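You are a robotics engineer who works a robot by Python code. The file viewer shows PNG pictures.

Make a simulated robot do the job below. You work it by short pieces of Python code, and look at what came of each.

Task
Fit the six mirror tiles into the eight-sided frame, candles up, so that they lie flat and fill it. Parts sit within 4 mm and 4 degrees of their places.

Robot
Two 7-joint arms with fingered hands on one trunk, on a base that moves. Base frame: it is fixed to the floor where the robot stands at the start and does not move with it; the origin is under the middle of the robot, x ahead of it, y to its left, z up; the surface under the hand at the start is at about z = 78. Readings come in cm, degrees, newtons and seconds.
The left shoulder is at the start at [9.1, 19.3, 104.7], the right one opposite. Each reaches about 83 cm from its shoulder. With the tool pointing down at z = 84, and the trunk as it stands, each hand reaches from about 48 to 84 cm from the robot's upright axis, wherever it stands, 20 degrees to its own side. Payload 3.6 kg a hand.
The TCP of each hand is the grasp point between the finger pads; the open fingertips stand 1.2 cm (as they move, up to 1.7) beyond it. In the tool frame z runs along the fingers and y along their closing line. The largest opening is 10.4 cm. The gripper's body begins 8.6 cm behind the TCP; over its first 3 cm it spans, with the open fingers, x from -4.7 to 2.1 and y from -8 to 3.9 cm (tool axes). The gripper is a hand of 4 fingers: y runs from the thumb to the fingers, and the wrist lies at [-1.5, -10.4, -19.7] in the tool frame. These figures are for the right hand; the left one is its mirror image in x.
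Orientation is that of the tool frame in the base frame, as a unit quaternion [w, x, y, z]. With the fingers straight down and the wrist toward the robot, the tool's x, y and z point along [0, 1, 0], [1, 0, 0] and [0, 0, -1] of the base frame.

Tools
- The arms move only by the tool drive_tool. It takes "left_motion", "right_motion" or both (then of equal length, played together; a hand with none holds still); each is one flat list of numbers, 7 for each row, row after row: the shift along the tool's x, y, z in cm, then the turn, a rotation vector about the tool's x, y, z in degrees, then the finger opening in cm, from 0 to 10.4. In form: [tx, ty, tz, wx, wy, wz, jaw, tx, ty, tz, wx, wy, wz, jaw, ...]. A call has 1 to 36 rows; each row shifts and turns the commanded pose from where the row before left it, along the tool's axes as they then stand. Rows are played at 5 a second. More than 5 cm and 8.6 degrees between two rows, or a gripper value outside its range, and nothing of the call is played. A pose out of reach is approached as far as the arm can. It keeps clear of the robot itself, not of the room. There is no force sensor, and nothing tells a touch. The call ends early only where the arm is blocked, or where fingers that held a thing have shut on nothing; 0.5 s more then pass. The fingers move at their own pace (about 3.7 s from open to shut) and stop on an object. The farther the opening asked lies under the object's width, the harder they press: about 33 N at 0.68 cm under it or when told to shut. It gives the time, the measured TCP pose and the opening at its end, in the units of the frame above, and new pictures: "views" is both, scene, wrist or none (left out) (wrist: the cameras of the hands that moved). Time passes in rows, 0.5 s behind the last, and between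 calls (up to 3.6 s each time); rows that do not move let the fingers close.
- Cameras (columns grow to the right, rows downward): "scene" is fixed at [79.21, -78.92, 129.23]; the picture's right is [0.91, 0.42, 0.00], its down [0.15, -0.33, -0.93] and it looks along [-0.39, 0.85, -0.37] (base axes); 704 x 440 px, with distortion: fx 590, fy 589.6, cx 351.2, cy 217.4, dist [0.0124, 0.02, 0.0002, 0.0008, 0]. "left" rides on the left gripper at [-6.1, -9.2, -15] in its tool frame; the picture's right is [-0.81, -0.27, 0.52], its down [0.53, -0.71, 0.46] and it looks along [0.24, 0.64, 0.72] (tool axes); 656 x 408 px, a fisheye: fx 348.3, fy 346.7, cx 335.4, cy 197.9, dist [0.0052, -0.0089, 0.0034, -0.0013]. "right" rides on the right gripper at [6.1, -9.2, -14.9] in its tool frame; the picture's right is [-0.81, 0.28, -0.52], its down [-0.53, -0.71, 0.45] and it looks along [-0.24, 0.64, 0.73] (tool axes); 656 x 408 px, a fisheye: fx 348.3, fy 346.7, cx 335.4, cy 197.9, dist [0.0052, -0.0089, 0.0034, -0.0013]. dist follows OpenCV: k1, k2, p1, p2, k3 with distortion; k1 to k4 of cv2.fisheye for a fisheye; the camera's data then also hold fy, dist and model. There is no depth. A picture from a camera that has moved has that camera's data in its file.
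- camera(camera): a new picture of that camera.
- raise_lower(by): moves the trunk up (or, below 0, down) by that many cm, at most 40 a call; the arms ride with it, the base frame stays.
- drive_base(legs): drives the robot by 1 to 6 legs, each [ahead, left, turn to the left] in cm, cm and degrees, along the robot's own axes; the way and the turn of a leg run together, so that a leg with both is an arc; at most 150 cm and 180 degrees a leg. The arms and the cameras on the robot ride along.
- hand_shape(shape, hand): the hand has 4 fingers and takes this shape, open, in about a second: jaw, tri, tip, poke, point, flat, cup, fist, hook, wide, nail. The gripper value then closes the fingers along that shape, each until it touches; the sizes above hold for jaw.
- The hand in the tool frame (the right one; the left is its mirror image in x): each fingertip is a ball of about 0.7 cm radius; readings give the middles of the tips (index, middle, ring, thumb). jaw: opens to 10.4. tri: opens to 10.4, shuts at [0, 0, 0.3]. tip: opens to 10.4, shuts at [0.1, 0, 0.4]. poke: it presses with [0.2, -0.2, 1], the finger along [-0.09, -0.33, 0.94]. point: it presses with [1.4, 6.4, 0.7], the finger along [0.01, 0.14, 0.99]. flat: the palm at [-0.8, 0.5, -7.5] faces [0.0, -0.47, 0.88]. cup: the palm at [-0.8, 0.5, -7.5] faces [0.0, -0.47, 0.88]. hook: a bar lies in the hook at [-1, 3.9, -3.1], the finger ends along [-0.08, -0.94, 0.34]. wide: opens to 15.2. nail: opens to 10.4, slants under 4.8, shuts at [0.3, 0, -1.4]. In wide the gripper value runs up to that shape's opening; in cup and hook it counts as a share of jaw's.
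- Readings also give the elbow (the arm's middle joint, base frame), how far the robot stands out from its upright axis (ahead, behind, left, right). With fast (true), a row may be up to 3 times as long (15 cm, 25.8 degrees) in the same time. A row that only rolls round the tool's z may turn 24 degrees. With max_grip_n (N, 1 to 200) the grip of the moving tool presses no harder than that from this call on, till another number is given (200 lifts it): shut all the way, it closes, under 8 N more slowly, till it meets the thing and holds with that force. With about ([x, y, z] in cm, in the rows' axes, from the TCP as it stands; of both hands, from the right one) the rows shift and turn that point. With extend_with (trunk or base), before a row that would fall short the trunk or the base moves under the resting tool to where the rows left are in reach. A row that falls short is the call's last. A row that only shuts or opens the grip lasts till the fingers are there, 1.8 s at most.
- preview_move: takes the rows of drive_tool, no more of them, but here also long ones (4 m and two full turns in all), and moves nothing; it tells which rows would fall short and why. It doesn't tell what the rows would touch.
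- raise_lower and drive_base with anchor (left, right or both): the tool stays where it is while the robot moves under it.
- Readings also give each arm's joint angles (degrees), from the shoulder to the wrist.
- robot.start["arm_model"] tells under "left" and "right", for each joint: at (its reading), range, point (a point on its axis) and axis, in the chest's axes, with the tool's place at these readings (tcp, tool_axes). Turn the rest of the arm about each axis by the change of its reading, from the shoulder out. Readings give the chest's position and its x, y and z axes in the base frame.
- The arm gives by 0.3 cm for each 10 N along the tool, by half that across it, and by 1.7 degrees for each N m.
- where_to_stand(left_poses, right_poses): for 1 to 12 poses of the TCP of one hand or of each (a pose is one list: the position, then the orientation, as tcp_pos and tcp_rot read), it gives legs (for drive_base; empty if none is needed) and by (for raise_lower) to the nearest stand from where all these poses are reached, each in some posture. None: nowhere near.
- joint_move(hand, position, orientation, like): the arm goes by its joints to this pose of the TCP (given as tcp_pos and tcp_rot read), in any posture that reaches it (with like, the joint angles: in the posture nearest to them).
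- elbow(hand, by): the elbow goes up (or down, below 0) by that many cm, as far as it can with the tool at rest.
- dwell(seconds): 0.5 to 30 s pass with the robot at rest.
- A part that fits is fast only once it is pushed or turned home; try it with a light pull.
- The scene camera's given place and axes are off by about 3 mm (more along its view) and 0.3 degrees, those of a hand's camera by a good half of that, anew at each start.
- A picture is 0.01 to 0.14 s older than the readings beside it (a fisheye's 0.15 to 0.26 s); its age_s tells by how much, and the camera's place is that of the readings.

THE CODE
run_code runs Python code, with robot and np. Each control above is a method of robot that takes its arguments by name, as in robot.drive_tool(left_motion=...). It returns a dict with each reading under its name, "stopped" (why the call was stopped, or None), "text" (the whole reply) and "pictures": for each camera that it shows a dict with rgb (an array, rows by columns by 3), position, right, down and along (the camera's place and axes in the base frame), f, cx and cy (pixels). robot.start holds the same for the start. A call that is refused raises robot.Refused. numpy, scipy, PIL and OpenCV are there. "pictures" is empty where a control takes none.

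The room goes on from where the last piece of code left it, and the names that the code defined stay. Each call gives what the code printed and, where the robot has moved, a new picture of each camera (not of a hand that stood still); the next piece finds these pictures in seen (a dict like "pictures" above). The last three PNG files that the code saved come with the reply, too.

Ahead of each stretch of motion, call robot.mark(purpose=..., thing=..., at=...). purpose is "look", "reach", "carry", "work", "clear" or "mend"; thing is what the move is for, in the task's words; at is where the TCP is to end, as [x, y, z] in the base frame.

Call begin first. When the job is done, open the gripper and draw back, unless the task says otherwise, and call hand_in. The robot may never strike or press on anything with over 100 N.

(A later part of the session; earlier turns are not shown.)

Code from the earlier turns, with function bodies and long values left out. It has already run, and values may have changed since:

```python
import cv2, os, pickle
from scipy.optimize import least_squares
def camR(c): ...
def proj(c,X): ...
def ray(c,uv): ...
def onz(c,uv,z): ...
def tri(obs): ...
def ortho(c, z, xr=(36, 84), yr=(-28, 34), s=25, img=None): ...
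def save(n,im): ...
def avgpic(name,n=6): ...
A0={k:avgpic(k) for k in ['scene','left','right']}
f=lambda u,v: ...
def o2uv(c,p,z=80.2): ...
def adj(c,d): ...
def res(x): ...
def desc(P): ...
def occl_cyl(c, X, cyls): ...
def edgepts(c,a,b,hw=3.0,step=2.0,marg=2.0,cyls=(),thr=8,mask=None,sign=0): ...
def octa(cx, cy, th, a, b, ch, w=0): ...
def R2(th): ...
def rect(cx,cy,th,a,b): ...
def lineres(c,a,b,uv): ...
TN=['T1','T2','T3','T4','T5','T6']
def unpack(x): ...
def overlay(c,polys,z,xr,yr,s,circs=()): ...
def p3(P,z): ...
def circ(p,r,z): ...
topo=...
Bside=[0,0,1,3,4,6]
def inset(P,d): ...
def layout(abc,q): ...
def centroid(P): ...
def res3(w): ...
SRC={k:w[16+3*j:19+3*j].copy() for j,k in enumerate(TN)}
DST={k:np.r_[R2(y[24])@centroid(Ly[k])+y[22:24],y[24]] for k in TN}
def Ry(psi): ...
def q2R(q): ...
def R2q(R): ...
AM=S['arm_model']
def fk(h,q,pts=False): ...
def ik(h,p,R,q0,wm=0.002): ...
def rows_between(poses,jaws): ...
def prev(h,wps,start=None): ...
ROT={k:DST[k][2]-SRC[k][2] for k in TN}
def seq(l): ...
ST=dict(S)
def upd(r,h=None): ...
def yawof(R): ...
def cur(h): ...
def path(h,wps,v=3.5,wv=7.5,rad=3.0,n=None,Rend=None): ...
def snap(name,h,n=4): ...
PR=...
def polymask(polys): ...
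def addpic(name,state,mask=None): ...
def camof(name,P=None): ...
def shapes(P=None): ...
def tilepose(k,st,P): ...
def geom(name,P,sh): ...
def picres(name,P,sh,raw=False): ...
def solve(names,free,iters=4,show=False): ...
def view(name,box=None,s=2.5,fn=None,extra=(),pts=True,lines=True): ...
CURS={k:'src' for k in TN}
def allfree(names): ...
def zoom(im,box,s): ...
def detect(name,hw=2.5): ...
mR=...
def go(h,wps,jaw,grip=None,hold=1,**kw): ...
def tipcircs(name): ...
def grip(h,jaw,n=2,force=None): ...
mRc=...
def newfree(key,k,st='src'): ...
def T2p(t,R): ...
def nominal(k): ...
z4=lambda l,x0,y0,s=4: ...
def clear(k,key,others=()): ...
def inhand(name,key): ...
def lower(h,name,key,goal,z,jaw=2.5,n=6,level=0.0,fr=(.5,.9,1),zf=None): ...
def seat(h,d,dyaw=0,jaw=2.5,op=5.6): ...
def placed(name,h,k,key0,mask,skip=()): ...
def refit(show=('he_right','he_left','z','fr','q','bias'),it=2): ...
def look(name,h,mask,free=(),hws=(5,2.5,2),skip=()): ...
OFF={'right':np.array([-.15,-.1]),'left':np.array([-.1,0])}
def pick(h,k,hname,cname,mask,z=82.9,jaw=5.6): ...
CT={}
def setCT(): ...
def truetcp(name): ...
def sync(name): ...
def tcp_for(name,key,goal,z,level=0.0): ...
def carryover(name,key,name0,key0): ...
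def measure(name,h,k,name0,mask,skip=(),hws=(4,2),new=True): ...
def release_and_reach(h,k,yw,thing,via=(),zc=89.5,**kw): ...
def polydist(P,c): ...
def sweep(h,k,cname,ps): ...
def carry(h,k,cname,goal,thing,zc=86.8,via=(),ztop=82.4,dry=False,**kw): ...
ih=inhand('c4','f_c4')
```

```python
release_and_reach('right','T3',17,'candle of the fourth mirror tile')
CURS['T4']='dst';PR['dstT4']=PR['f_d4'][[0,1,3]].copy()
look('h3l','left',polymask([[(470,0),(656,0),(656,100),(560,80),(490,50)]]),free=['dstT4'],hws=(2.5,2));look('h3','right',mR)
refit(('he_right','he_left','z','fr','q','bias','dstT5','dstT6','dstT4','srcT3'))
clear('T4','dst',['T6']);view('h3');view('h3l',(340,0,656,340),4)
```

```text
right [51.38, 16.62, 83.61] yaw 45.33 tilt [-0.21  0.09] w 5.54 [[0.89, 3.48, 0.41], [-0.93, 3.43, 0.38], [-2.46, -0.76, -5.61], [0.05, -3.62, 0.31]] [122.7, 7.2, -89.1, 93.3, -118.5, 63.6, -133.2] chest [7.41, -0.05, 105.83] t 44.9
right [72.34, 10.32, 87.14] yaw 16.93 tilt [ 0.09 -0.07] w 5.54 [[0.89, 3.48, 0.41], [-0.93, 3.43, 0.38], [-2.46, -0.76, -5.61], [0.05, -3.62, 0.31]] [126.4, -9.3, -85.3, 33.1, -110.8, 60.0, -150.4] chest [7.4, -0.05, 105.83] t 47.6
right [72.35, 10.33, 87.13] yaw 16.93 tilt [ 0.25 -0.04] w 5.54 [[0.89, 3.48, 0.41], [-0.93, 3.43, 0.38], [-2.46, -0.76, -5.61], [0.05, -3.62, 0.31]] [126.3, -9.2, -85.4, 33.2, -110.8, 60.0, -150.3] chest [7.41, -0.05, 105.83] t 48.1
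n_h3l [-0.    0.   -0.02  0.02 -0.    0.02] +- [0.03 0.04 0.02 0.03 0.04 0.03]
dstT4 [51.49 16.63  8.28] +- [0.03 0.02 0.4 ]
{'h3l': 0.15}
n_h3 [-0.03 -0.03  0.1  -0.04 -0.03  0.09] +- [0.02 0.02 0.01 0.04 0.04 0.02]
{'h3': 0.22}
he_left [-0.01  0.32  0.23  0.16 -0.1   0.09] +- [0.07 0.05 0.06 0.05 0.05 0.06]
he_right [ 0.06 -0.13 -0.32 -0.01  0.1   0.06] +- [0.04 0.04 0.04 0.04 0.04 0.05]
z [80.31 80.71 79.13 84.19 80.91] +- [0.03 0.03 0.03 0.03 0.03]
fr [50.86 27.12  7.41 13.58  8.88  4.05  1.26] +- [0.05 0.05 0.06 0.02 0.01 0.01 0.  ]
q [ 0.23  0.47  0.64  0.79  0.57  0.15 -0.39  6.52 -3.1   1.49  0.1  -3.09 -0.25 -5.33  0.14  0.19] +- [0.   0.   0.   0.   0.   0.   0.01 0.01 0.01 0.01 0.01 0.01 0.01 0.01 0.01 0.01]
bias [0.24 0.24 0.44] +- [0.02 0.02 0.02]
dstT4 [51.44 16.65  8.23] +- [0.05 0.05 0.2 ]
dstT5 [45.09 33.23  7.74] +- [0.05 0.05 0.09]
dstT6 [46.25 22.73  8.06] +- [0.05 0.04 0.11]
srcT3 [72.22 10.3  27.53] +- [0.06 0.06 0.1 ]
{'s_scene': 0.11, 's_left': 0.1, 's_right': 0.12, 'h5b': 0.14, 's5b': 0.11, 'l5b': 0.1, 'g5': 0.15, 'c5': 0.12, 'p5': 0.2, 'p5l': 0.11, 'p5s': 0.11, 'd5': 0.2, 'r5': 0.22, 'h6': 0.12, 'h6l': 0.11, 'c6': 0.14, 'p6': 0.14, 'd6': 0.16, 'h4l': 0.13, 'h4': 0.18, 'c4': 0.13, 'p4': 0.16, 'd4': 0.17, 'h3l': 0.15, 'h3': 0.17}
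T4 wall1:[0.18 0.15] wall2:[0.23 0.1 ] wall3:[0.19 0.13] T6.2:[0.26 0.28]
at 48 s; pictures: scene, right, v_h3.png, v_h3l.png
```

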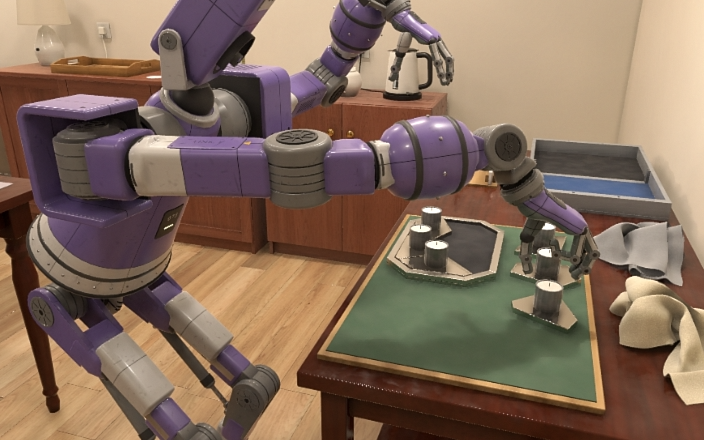

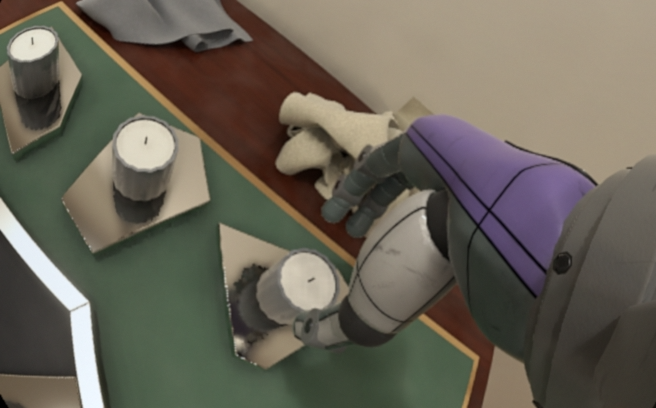

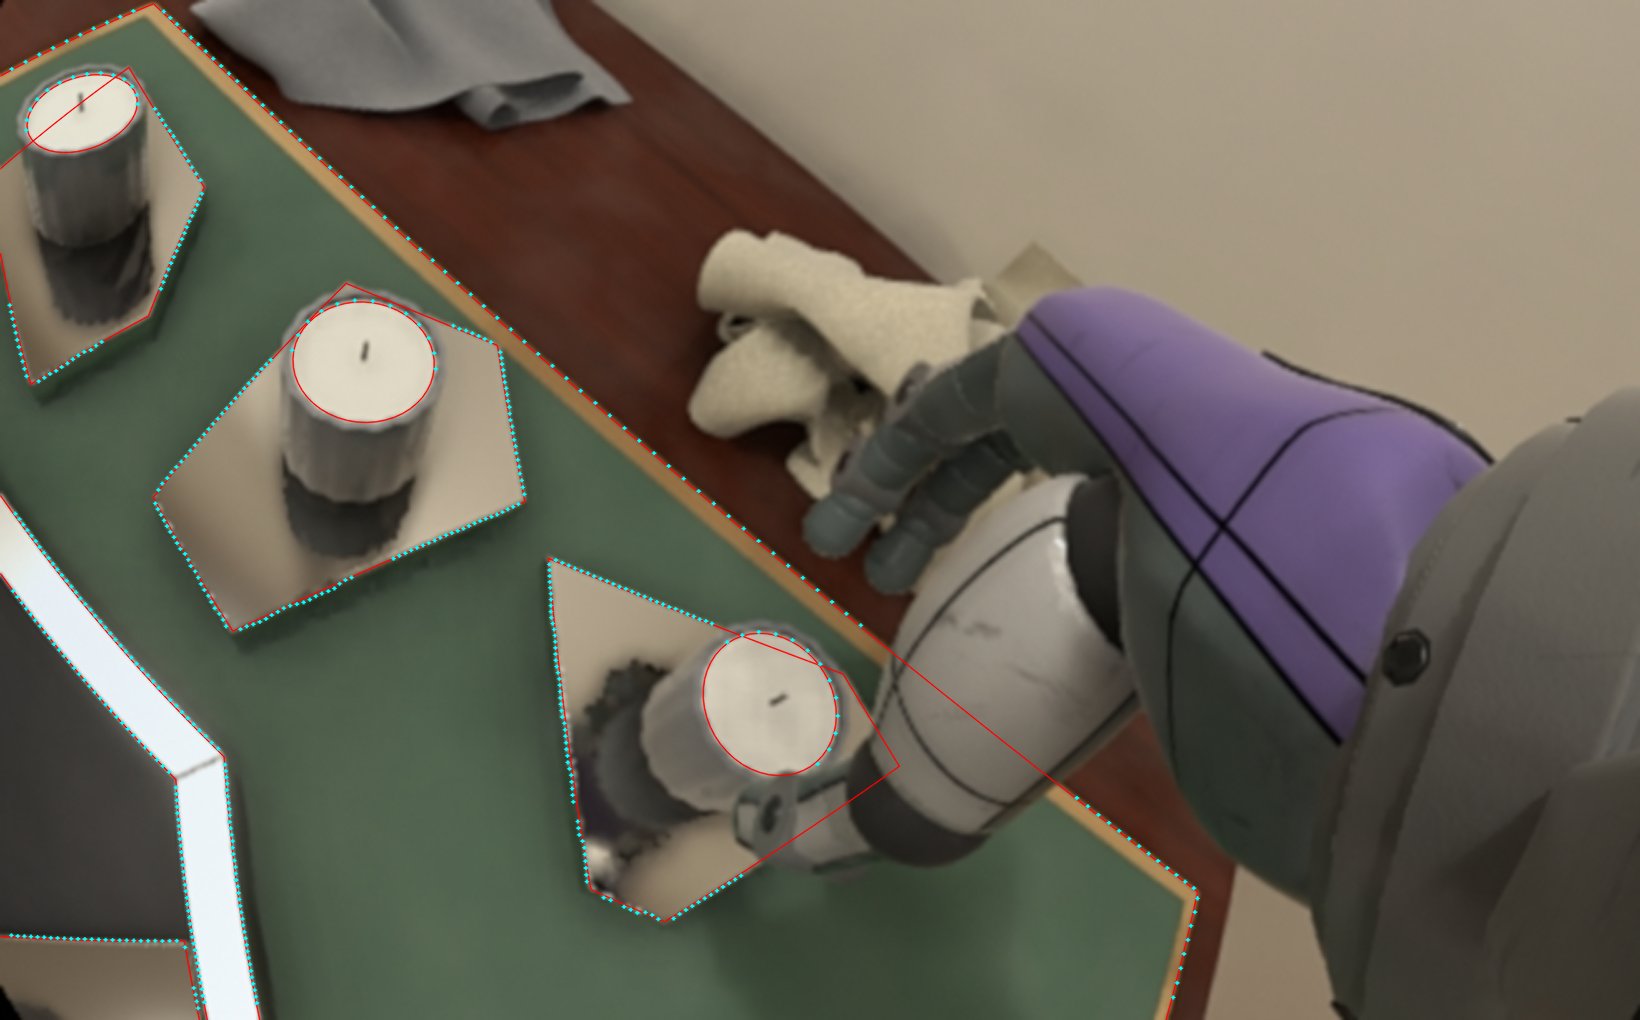

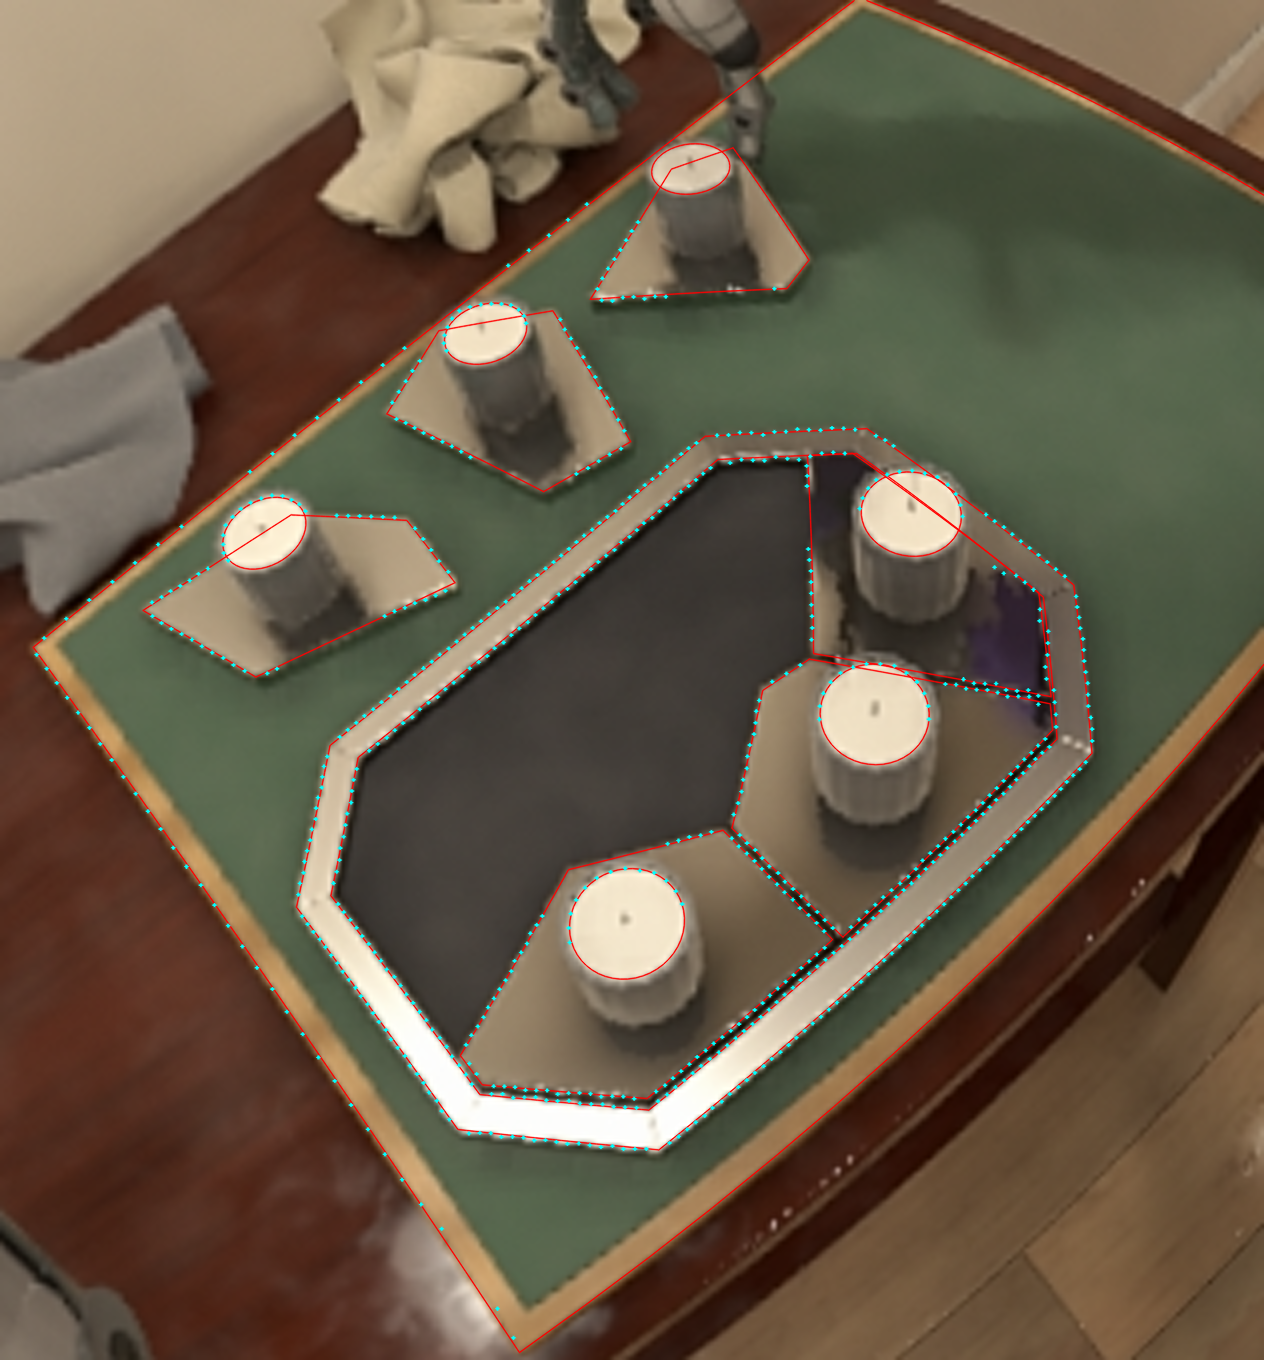

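```python
def gaps(k,pose,poses):
    sh=shapes()[0];X=sh[k]@R2(pose[2]).T+pose[:2];l=topo[k];F=octa(*PR['fr'][:6]);o={}
    side=lambda v:{int(v[1]),(int(v[1])-1)%8} if v[0]=='F' else {Bside[int(v[1])-1]}
    for i in range(len(l)):
        j=(i+1)%len(l)
        if 'I' not in (l[i][0],l[j][0]):
            s=(side(l[i])&side(l[j])).pop();a,b=F[(s+1)%8],F[s];nm=f'wall{s}'
        else:
            nm=[kk for kk in TN if kk!=k and l[i] in topo[kk] and l[j] in topo[kk]][0]
            if nm not in poses: continue
            Y=sh[nm]@R2(poses[nm][2]).T+poses[nm][:2];a,b=Y[topo[nm].index(l[j])],Y[topo[nm].index(l[i])]
        e=(b-a)/np.linalg.norm(b-a);o[nm]=(X[[i,j]]-a)@[-e[1],e[0]]
    return o
def best(k):
    poses={kk:PR['dst'+kk] for kk in TN if CURS[kk]=='dst' and kk!=k};n=nominal(k)
    f=lambda p:np.r_[np.concatenate([np.exp(-(v-(.19 if nm[0]=='w' else .24))/.12)-1 for nm,v in gaps(k,p,poses).items()]),(p-n)*[2,2,.2]]
    p=least_squares(f,n).x;print('best',p,'nominal',n,gaps(k,p,poses));return p
pick('right','T3','h3','c3',mRc);view('c3')
ih=inhand('c3','f_c3');assert 3<ST['right_width']<3.8 and np.hypot(*ih[:2])<.5
carry('right','T3','c3',best('T3'),'fourth mirror tile into the frame',via=[(63,14.5,86.8,6)])
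measure('p3','right','T3','c3',mRc);view('p3')
```

```text
delta [-0.    0.06 -4.16]
right [72.21, 10.38, 82.86] yaw 16.93 tilt [ 0.25 -0.04] w 3.39 [[0.87, 2.37, 0.41], [-0.89, 2.51, 0.36], [-2.49, -0.62, -6.34], [0.07, -2.44, 0.32]] [122.5, -9.2, -87.3, 33.3, -112.7, 56.2, -148.8] chest [7.41, -0.05, 105.83] t 50.8
n_c3 [-0.02 -0.02 -0.09 -0.11  0.04 -0.08] +- [0.02 0.02 0.01 0.04 0.04 0.03]
f_c3 [72.28 10.33 80.33 26.74 -0.09 -0.04] +- [0.02 0.01 0.02 0.19 0.26 0.26]
{'c3': 0.22}
src [72.22 10.3  27.53] in hand [ 0.03 -0.18 -2.6   9.84  0.    0.28]
best [56.74 22.34  7.74] nominal [56.74 22.33  7.41] {'wall0': array([0.23, 0.18]), 'wall1': array([0.2 , 0.18]), 'T4': array([0.22, 0.3 ]), 'T6': array([0.24, 0.25])}
to [56.71 22.52 85.  ] -2.0929435256294795
rows 11 clear of candles {'T1': 9.0, 'T2': 2.4, 'T4': 0.9, 'T5': 9.1, 'T6': 3.1}
right [56.88, 22.34, 85.04] yaw -1.94 tilt [-0.09 -0.24] w 3.37 [[0.87, 2.37, 0.41], [-0.89, 2.51, 0.36], [-2.44, -0.39, -6.52], [0.07, -2.44, 0.32]] [127.5, -19.0, -92.3, 59.5, -123.6, 83.1, -96.9] chest [7.41, -0.0, 105.78] t 53.5
right [56.89, 22.34, 85.04] yaw -1.94 tilt [-0.09 -0.24] w 3.37 [[0.87, 2.37, 0.41], [-0.89, 2.51, 0.36], [-2.44, -0.39, -6.52], [0.07, -2.44, 0.32]] [127.5, -18.9, -92.3, 59.6, -123.6, 83.0, -96.9] chest [7.4, -0.0, 105.78] t 54.0
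rigid [56.76 22.22 82.45  7.95 -0.23  0.35]
n_p3 [ 0.07  0.05 -0.02  0.08 -0.01  0.  ] +- [0.01 0.01 0.01 0.03 0.03 0.02]
f_p3 [56.72 22.23 82.42  8.57 -0.43  0.7 ] +- [0.01 0.01 0.03 0.21 0.33 0.31]
{'p3': 0.17}
in hand [ 0.03 -0.18 -2.6   9.84  0.    0.28] -> [-0.01 -0.18 -2.63 10.46 -0.21  0.62] nominal [56.74 22.33  7.41]
T3 wall0:[0.36 0.16] wall1:[0.15 0.08] T4.0:[0.19 0.14] T6.1:[0.22 0.2 ]
at 54 s; pictures: scene, right, v_c3.png, v_p3.png
```

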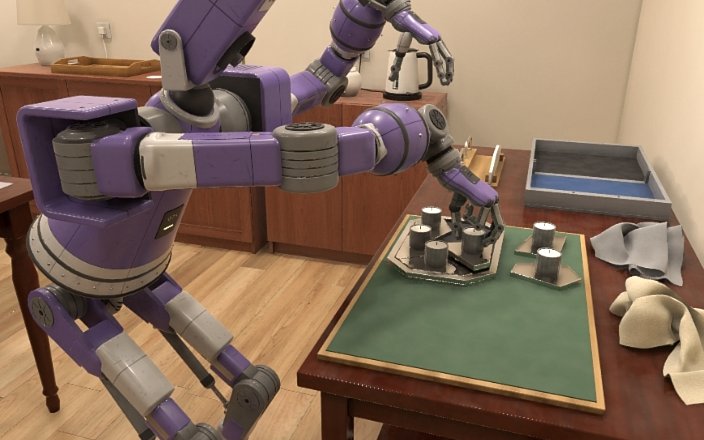

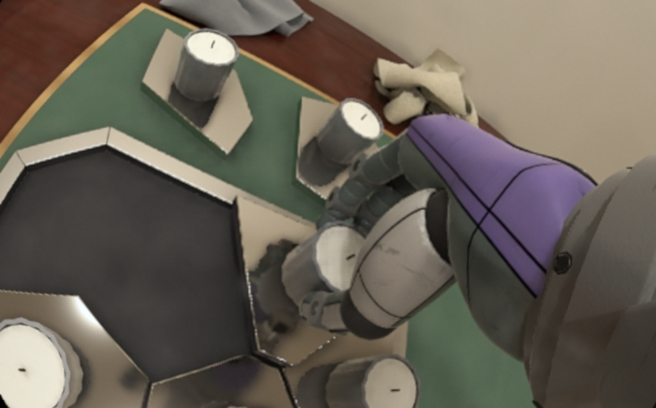

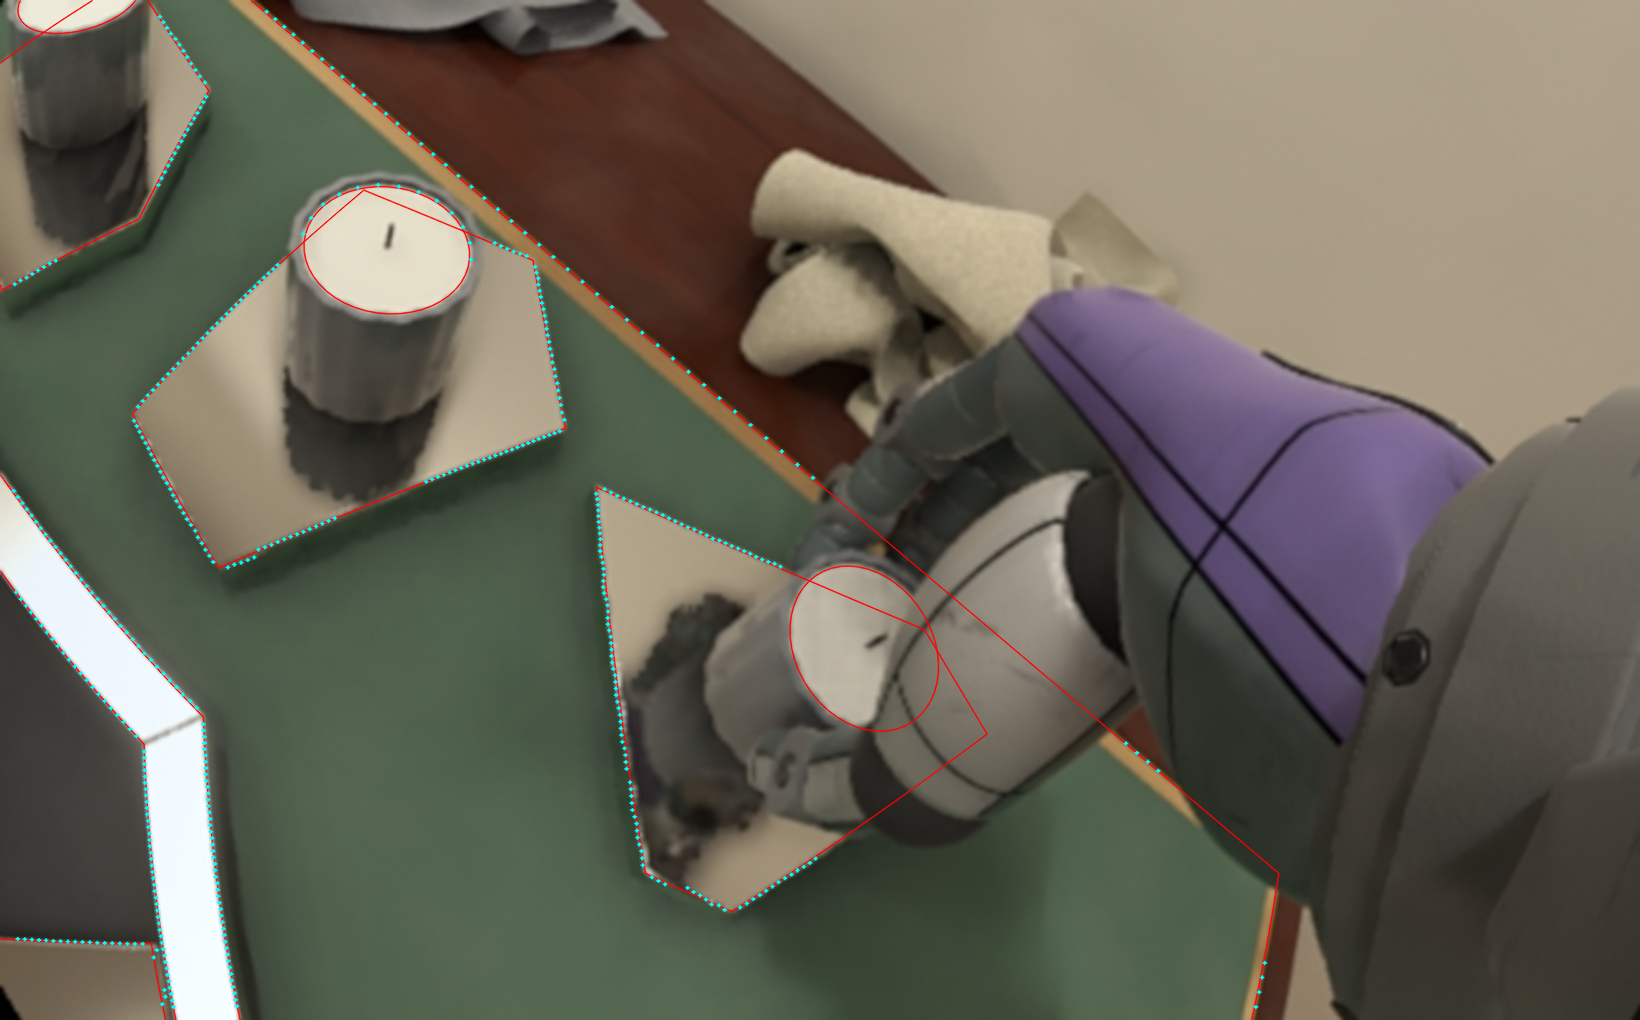

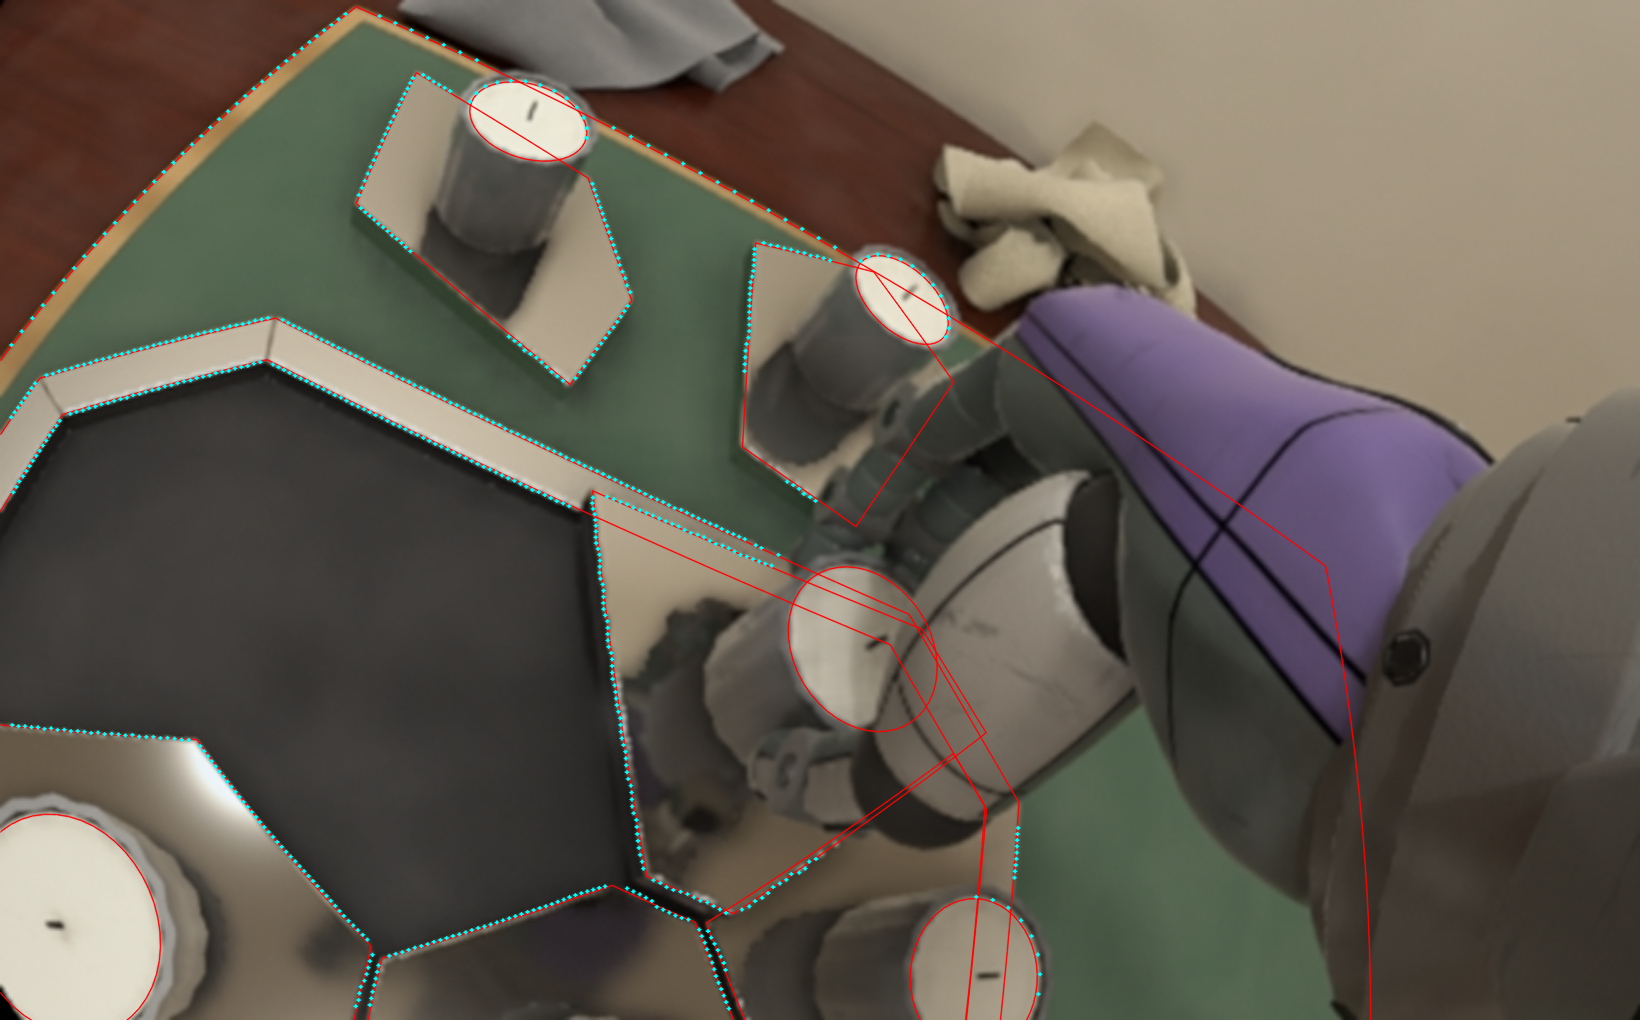

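```python
lower('right','p3','f_p3',np.array([56.74,22.33,7.8]),80.88)
measure('d3','right','T3','p3',mRc);view('d3',(130,130,500,408),4,pts=False,lines=False)
save('a.png',zoom(avgpic('scene')['rgb'],(370,195,520,295),9))
```

```text
delta [ 0.02  0.1  -1.54] [-0.   -0.   -0.77] to [56.76 22.52 83.51]
right [56.8, 22.58, 83.54] yaw -2.59 tilt [ 0.16 -0.17] w 3.38 [[0.77, 2.45, 0.34], [-0.89, 2.51, 0.36], [-2.44, -0.39, -6.52], [0.07, -2.44, 0.32]] [126.0, -19.8, -93.6, 58.2, -124.5, 82.1, -95.9] chest [7.39, -0.0, 105.79] t 55.4
right [56.79, 22.58, 83.55] yaw -2.59 tilt [ 0.16 -0.17] w 3.38 [[0.77, 2.45, 0.34], [-0.89, 2.51, 0.36], [-2.44, -0.39, -6.52], [0.07, -2.44, 0.32]] [126.0, -19.8, -93.6, 58.3, -124.5, 82.1, -95.8] chest [7.38, -0.0, 105.79] t 55.9
rigid [56.76 22.43 80.92  7.87 -0.31  0.65]
n_d3 [ 0.08  0.02 -0.03 -0.02  0.02 -0.05] +- [0.01 0.01 0.01 0.03 0.03 0.02]
f_d3 [56.73 22.39 80.88  6.57 -0.37  0.97] +- [0.01 0.01 0.03 0.21 0.33 0.31]
{'d3': 0.17}
in hand [-0.01 -0.18 -2.63 10.46 -0.21  0.62] -> [-0.03 -0.22 -2.66  9.16 -0.28  0.94] nominal [56.74 22.33  7.41]
T3 wall0:[0.12 0.27] wall1:[0.25 0.3 ] T4.0:[0.14 0.41] T6.1:[0.21 0.27]
at 56 s; pictures: scene, right, v_d3.png, a.png
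```

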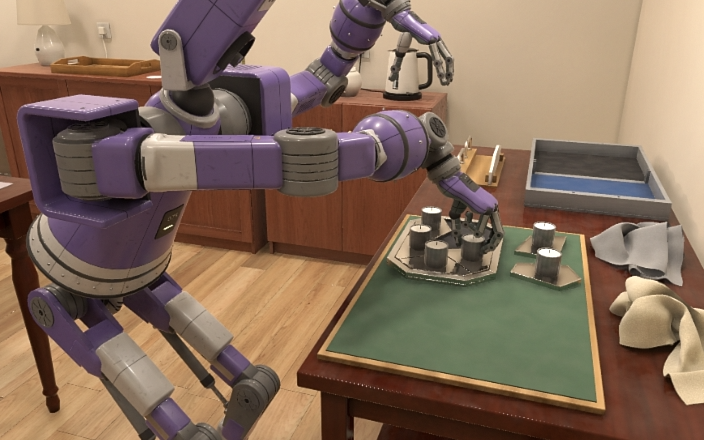

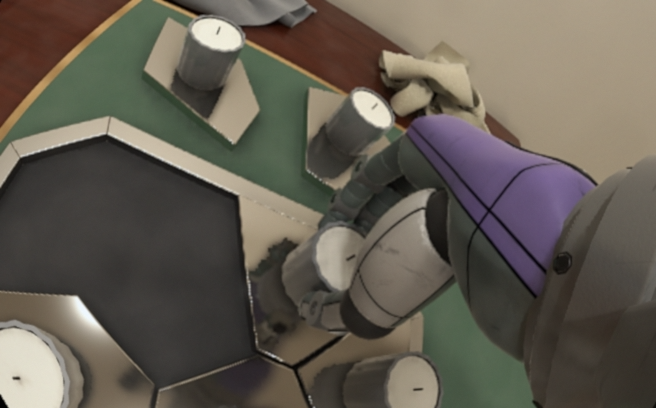

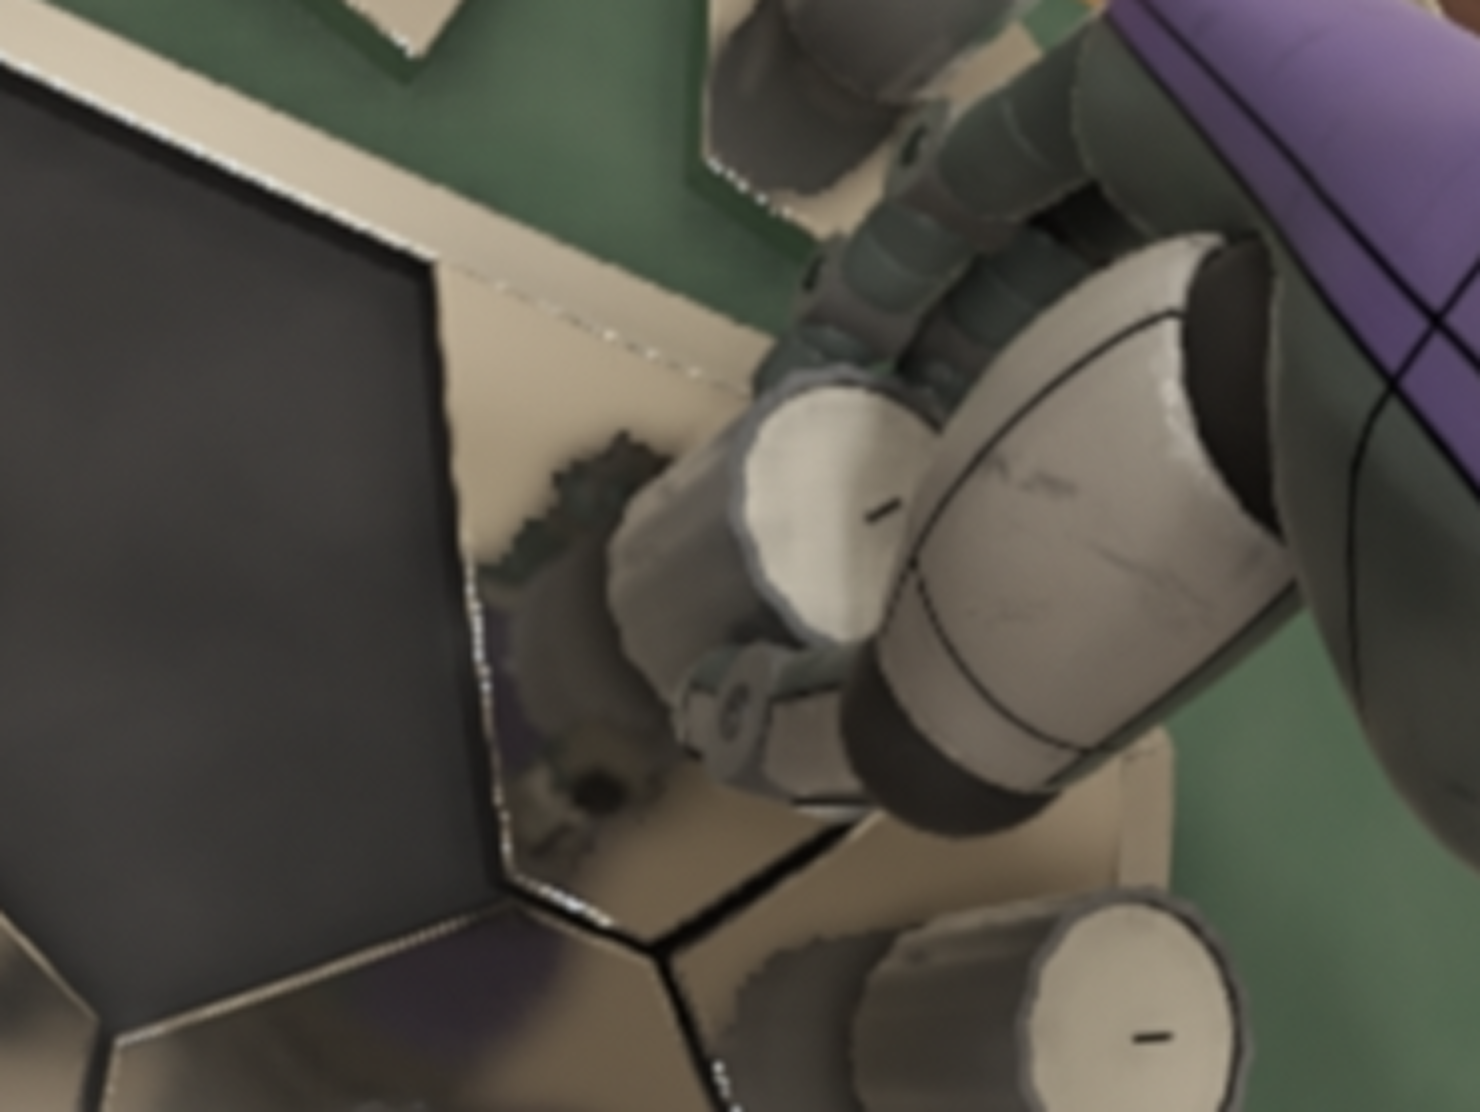

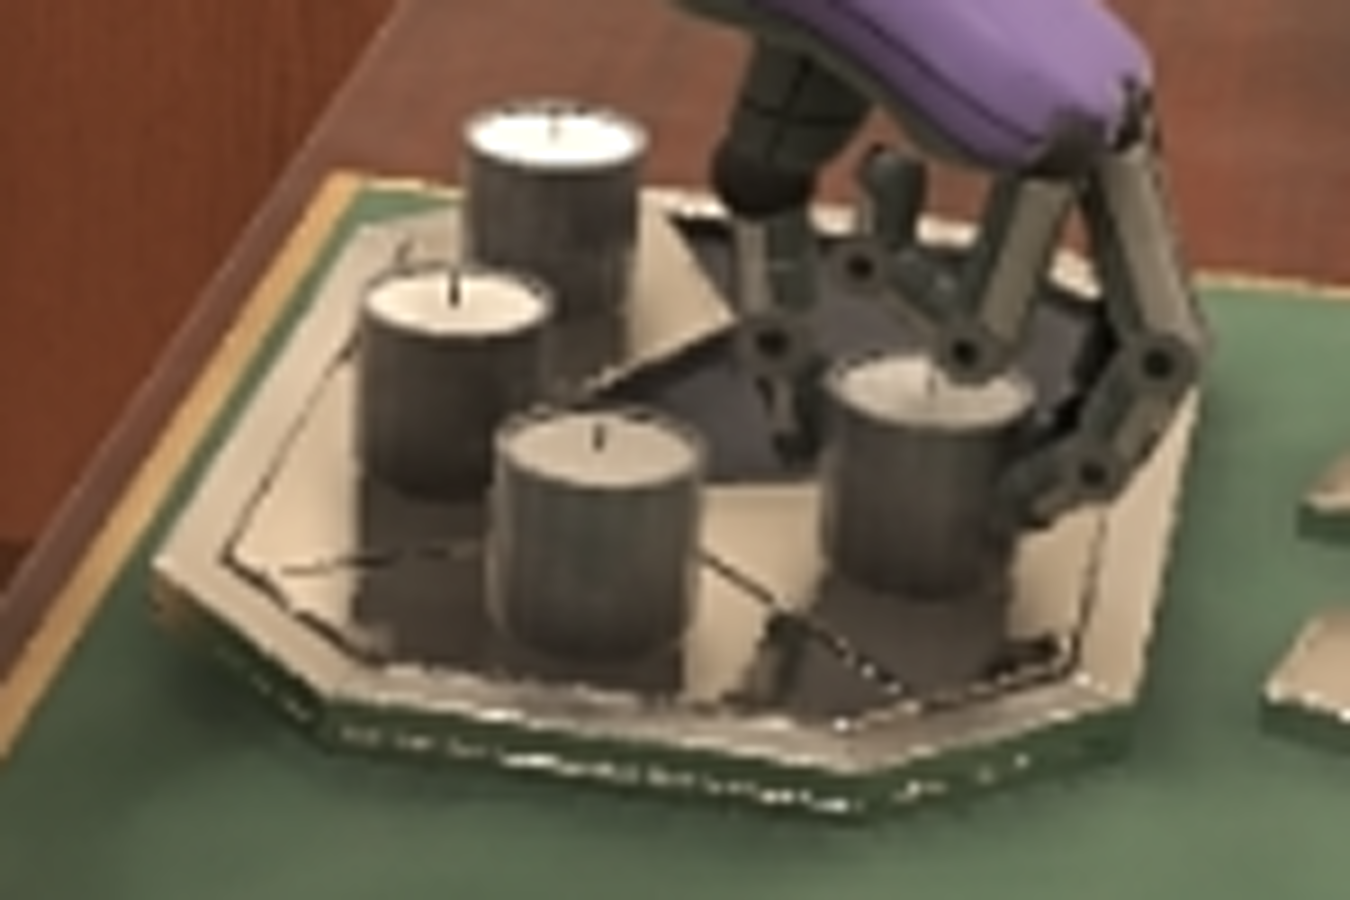

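```python
def camat(h,p,yw):
    t,Rc=CT[h];R=Ry(yw);c=dict(A0[h]);c['position']=np.array(p)+R@t;c['right'],c['down'],c['along']=Rc@R.T;return c
for p,yw in (((52,-3,104),20),((52,-3,100),30),((52,-3,104),30),((52,-3,100),40)):
    print(p,yw,proj(camat('right',p,yw),p3(octa(*PR['fr']),80.7)).round().tolist())
for k in ('T1','T2'): SRC[k]=PR['src'+k].copy();DST[k]=nominal(k);ROT[k]=DST[k][2]-SRC[k][2]
q=np.array([135,50,-110,57,121,-55,-32.])
for wp in seq([('T1',-35),('T2',55)]):
    q,e=ik('left',np.array(wp[:3]),Ry(wp[3]),q);print(np.array(wp),q.round(),round(e,2),fk('left',q,True)[2][[3,5]].round().tolist())
# differential IK along the straight way from the start posture
def track(h,ps,q):
    q=np.array(q,float);rg=np.array(AM[h]['range'])
    for p,R in ps:
        q0=q.copy();f=lambda q:np.r_[fk(h,q)[0]-p,cv2.Rodrigues(fk(h,q)[1]@R.T)[0].ravel()*30,(q-q0)*.01]
        q=least_squares(f,q,bounds=(rg[:,0],rg[:,1]),max_nfev=20).x
    return q
s=SRC['T1']
ps=path('left',[(s[0],s[1],92,-35),(s[0],s[1],87,-35)]);print(len(ps),track('left',ps,ST['left_joint angles']))
```

```text
(52, -3, 104) 20 [[93.0, 60.0], [174.0, 146.0], [173.0, 191.0], [108.0, 247.0], [51.0, 244.0], [-23.0, 129.0], [-6.0, 90.0], [53.0, 56.0]]
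(52, -3, 100) 30 [[141.0, 35.0], [211.0, 128.0], [202.0, 172.0], [124.0, 216.0], [64.0, 201.0], [13.0, 77.0], [37.0, 44.0], [102.0, 24.0]]
(52, -3, 104) 30 [[138.0, 54.0], [204.0, 146.0], [195.0, 188.0], [124.0, 231.0], [69.0, 218.0], [17.0, 98.0], [38.0, 65.0], [100.0, 44.0]]
(52, -3, 100) 40 [[187.0, 36.0], [241.0, 134.0], [227.0, 174.0], [143.0, 202.0], [88.0, 179.0], [58.0, 56.0], [85.0, 30.0], [150.0, 21.0]]
[ 67.73  35.96  89.   -35.  ] [122.  50. -73.  53. 100. -69. -35.] 0.0 [[32.0, 41.0, 104.0], [60.0, 43.0, 109.0]]
[ 67.73  35.96  83.   -35.  ] [110.  48. -61.  53.  93. -67. -37.] 0.0 [[31.0, 41.0, 100.0], [60.0, 43.0, 103.0]]
[ 67.73  35.96  87.   -35.  ] [115.  49. -61.  53.  93. -71. -35.] 0.0 [[32.0, 41.0, 102.0], [60.0, 43.0, 107.0]]
[60.28 36.5  89.   14.1 ] [115.  67. -70.  98.  62. -75.  45.] 0.0 [[24.0, 47.0, 103.0], [50.0, 35.0, 109.0]]
[52.82 37.04 87.   63.2 ] [ 128.   66.  -90.  111.   56. -103.  103.] 0.0 [[24.0, 47.0, 105.0], [47.0, 28.0, 107.0]]
[52.82 37.04 83.3  63.2 ] [123.  66. -90. 111.  53. -99. 106.] 0.0 [[24.0, 47.0, 104.0], [47.0, 28.0, 103.0]]
[52.82 37.04 89.   63.2 ] [ 131.   66.  -90.  111.   58. -104.  102.] 0.0 [[24.0, 47.0, 106.0], [47.0, 28.0, 109.0]]
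[70.41 23.25 89.   55.  ] [130.  26. -91.  63.  56. -93.  90.] 0.0 [[38.0, 30.0, 107.0], [63.0, 16.0, 109.0]]
[70.41 23.25 83.   55.  ] [125.  26. -94.  63.  54. -88.  94.] 0.0 [[38.0, 30.0, 104.0], [63.0, 16.0, 103.0]]
[70.41 23.25 87.   55.  ] [126.  26. -87.  63.  52. -94.  89.] 0.0 [[38.0, 30.0, 105.0], [63.0, 16.0, 107.0]]
[ 61.94  26.41  89.   -29.17] [128.  60. -86.  90.  90. -59.   1.] 0.0 [[27.0, 45.0, 106.0], [54.0, 33.0, 109.0]]
[  53.46   29.58   87.   -113.33] [ 122.   53.  -80.   66.  122. -101.  -94.] 0.0 [[30.0, 42.0, 104.0], [59.0, 39.0, 107.0]]
[  53.46   29.58   83.3  -113.33] [117.  53. -78.  66. 120. -98. -97.] 0.0 [[30.0, 42.0, 102.0], [59.0, 39.0, 103.0]]
[  53.46   29.58   89.   -113.33] [ 125.   52.  -80.   66.  123. -103.  -93.] 0.0 [[31.0, 42.0, 105.0], [59.0, 39.0, 109.0]]
15 [-37.64 131.95  58.13  53.47 135.75 -52.62 -44.43]
at 56 s; pictures: none, as the robot has not moved
```

```python
p,R=cur('right')
robot.mark(purpose='clear',thing='fourth mirror tile in the frame',at=[52,-4,102])
grip('right',5.6,1);assert ST['right_width']>4.9
p,R=cur('right')
go('right',[(p[0],p[1],91,yawof(R)),(52,-4,102,30)],5.6,rad=2.5,hold=0)
CURS['T3']='dst';PR['dstT3']=PR['f_d3'][[0,1,3]].copy()
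look('k3l','left',polymask([[(600,0),(656,0),(656,100),(600,60)]]),free=['dstT3'],hws=(2.5,2));view('k3l',(340,0,656,340),4)
qa=np.array(ST['left_joint angles']);qb,e=ik('left',np.r_[SRC['T1'][:2],93],Ry(-35),np.array([122,50,-73,53,100,-69,-35.]));print(qb,e)
for f in np.linspace(0,1,9):
    P_,R_,J_=fk('left',qa+(qb-qa)*f,True);print(P_,R_[:,2],J_[3])
```

```text
right [56.73, 22.45, 83.33] yaw -2.59 tilt [-0.17 -0.16] w 5.59 [[0.78, 3.59, 0.36], [-0.85, 3.52, 0.34], [-2.5, -0.72, -5.65], [-0.03, -3.57, 0.35]] [125.9, -19.8, -93.7, 58.2, -124.5, 82.1, -95.8] chest [7.39, -0.0, 105.78] t 57.3
right [51.87, -4.01, 102.19] yaw 29.74 tilt [ 0.26 -0.02] w 5.6 [[0.78, 3.59, 0.36], [-0.85, 3.52, 0.34], [-2.54, -0.72, -5.53], [-0.03, -3.57, 0.35]] [138.9, 37.6, -73.5, 109.7, -97.5, 82.6, -135.7] chest [7.39, -0.0, 105.77] t 60.4
n_k3l [-0.01  0.01 -0.01 -0.   -0.02  0.02] +- [0.03 0.03 0.02 0.03 0.04 0.03]
dstT3 [56.85 22.38  7.51] +- [0.02 0.02 0.34]
{'k3l': 0.15}
[124.36  47.79 -67.29  50.59  95.73 -75.33 -34.19] 0.00031476279174168323
[ 37.58  43.39 110.31] [ 0. -0. -1.] [ 10.86  50.53 106.73]
[ 40.13  45.43 107.03] [-0.   -0.14 -0.99] [ 11.66  50.53 103.84]
[ 43.48  46.19 103.31] [-0.01 -0.25 -0.97] [ 13.48  50.15 101.28]
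[47.5  45.51 99.6 ] [-0.03 -0.33 -0.95] [16.16 49.38 99.39]
[51.91 43.58 96.33] [-0.05 -0.36 -0.93] [19.46 48.22 98.41]
[56.34 40.88 93.8 ] [-0.07 -0.35 -0.94] [23.05 46.71 98.52]
[60.51 38.16 92.21] [-0.07 -0.28 -0.96] [26.58 44.89 99.77]
[64.31 36.27 91.81] [-0.05 -0.17 -0.98] [ 29.72  42.83 102.11]
[67.73 35.96 93.  ] [ 0.  0. -1.] [ 32.16  40.61 105.4 ]
at 60 s; pictures: scene, right, v_k3l.png
```

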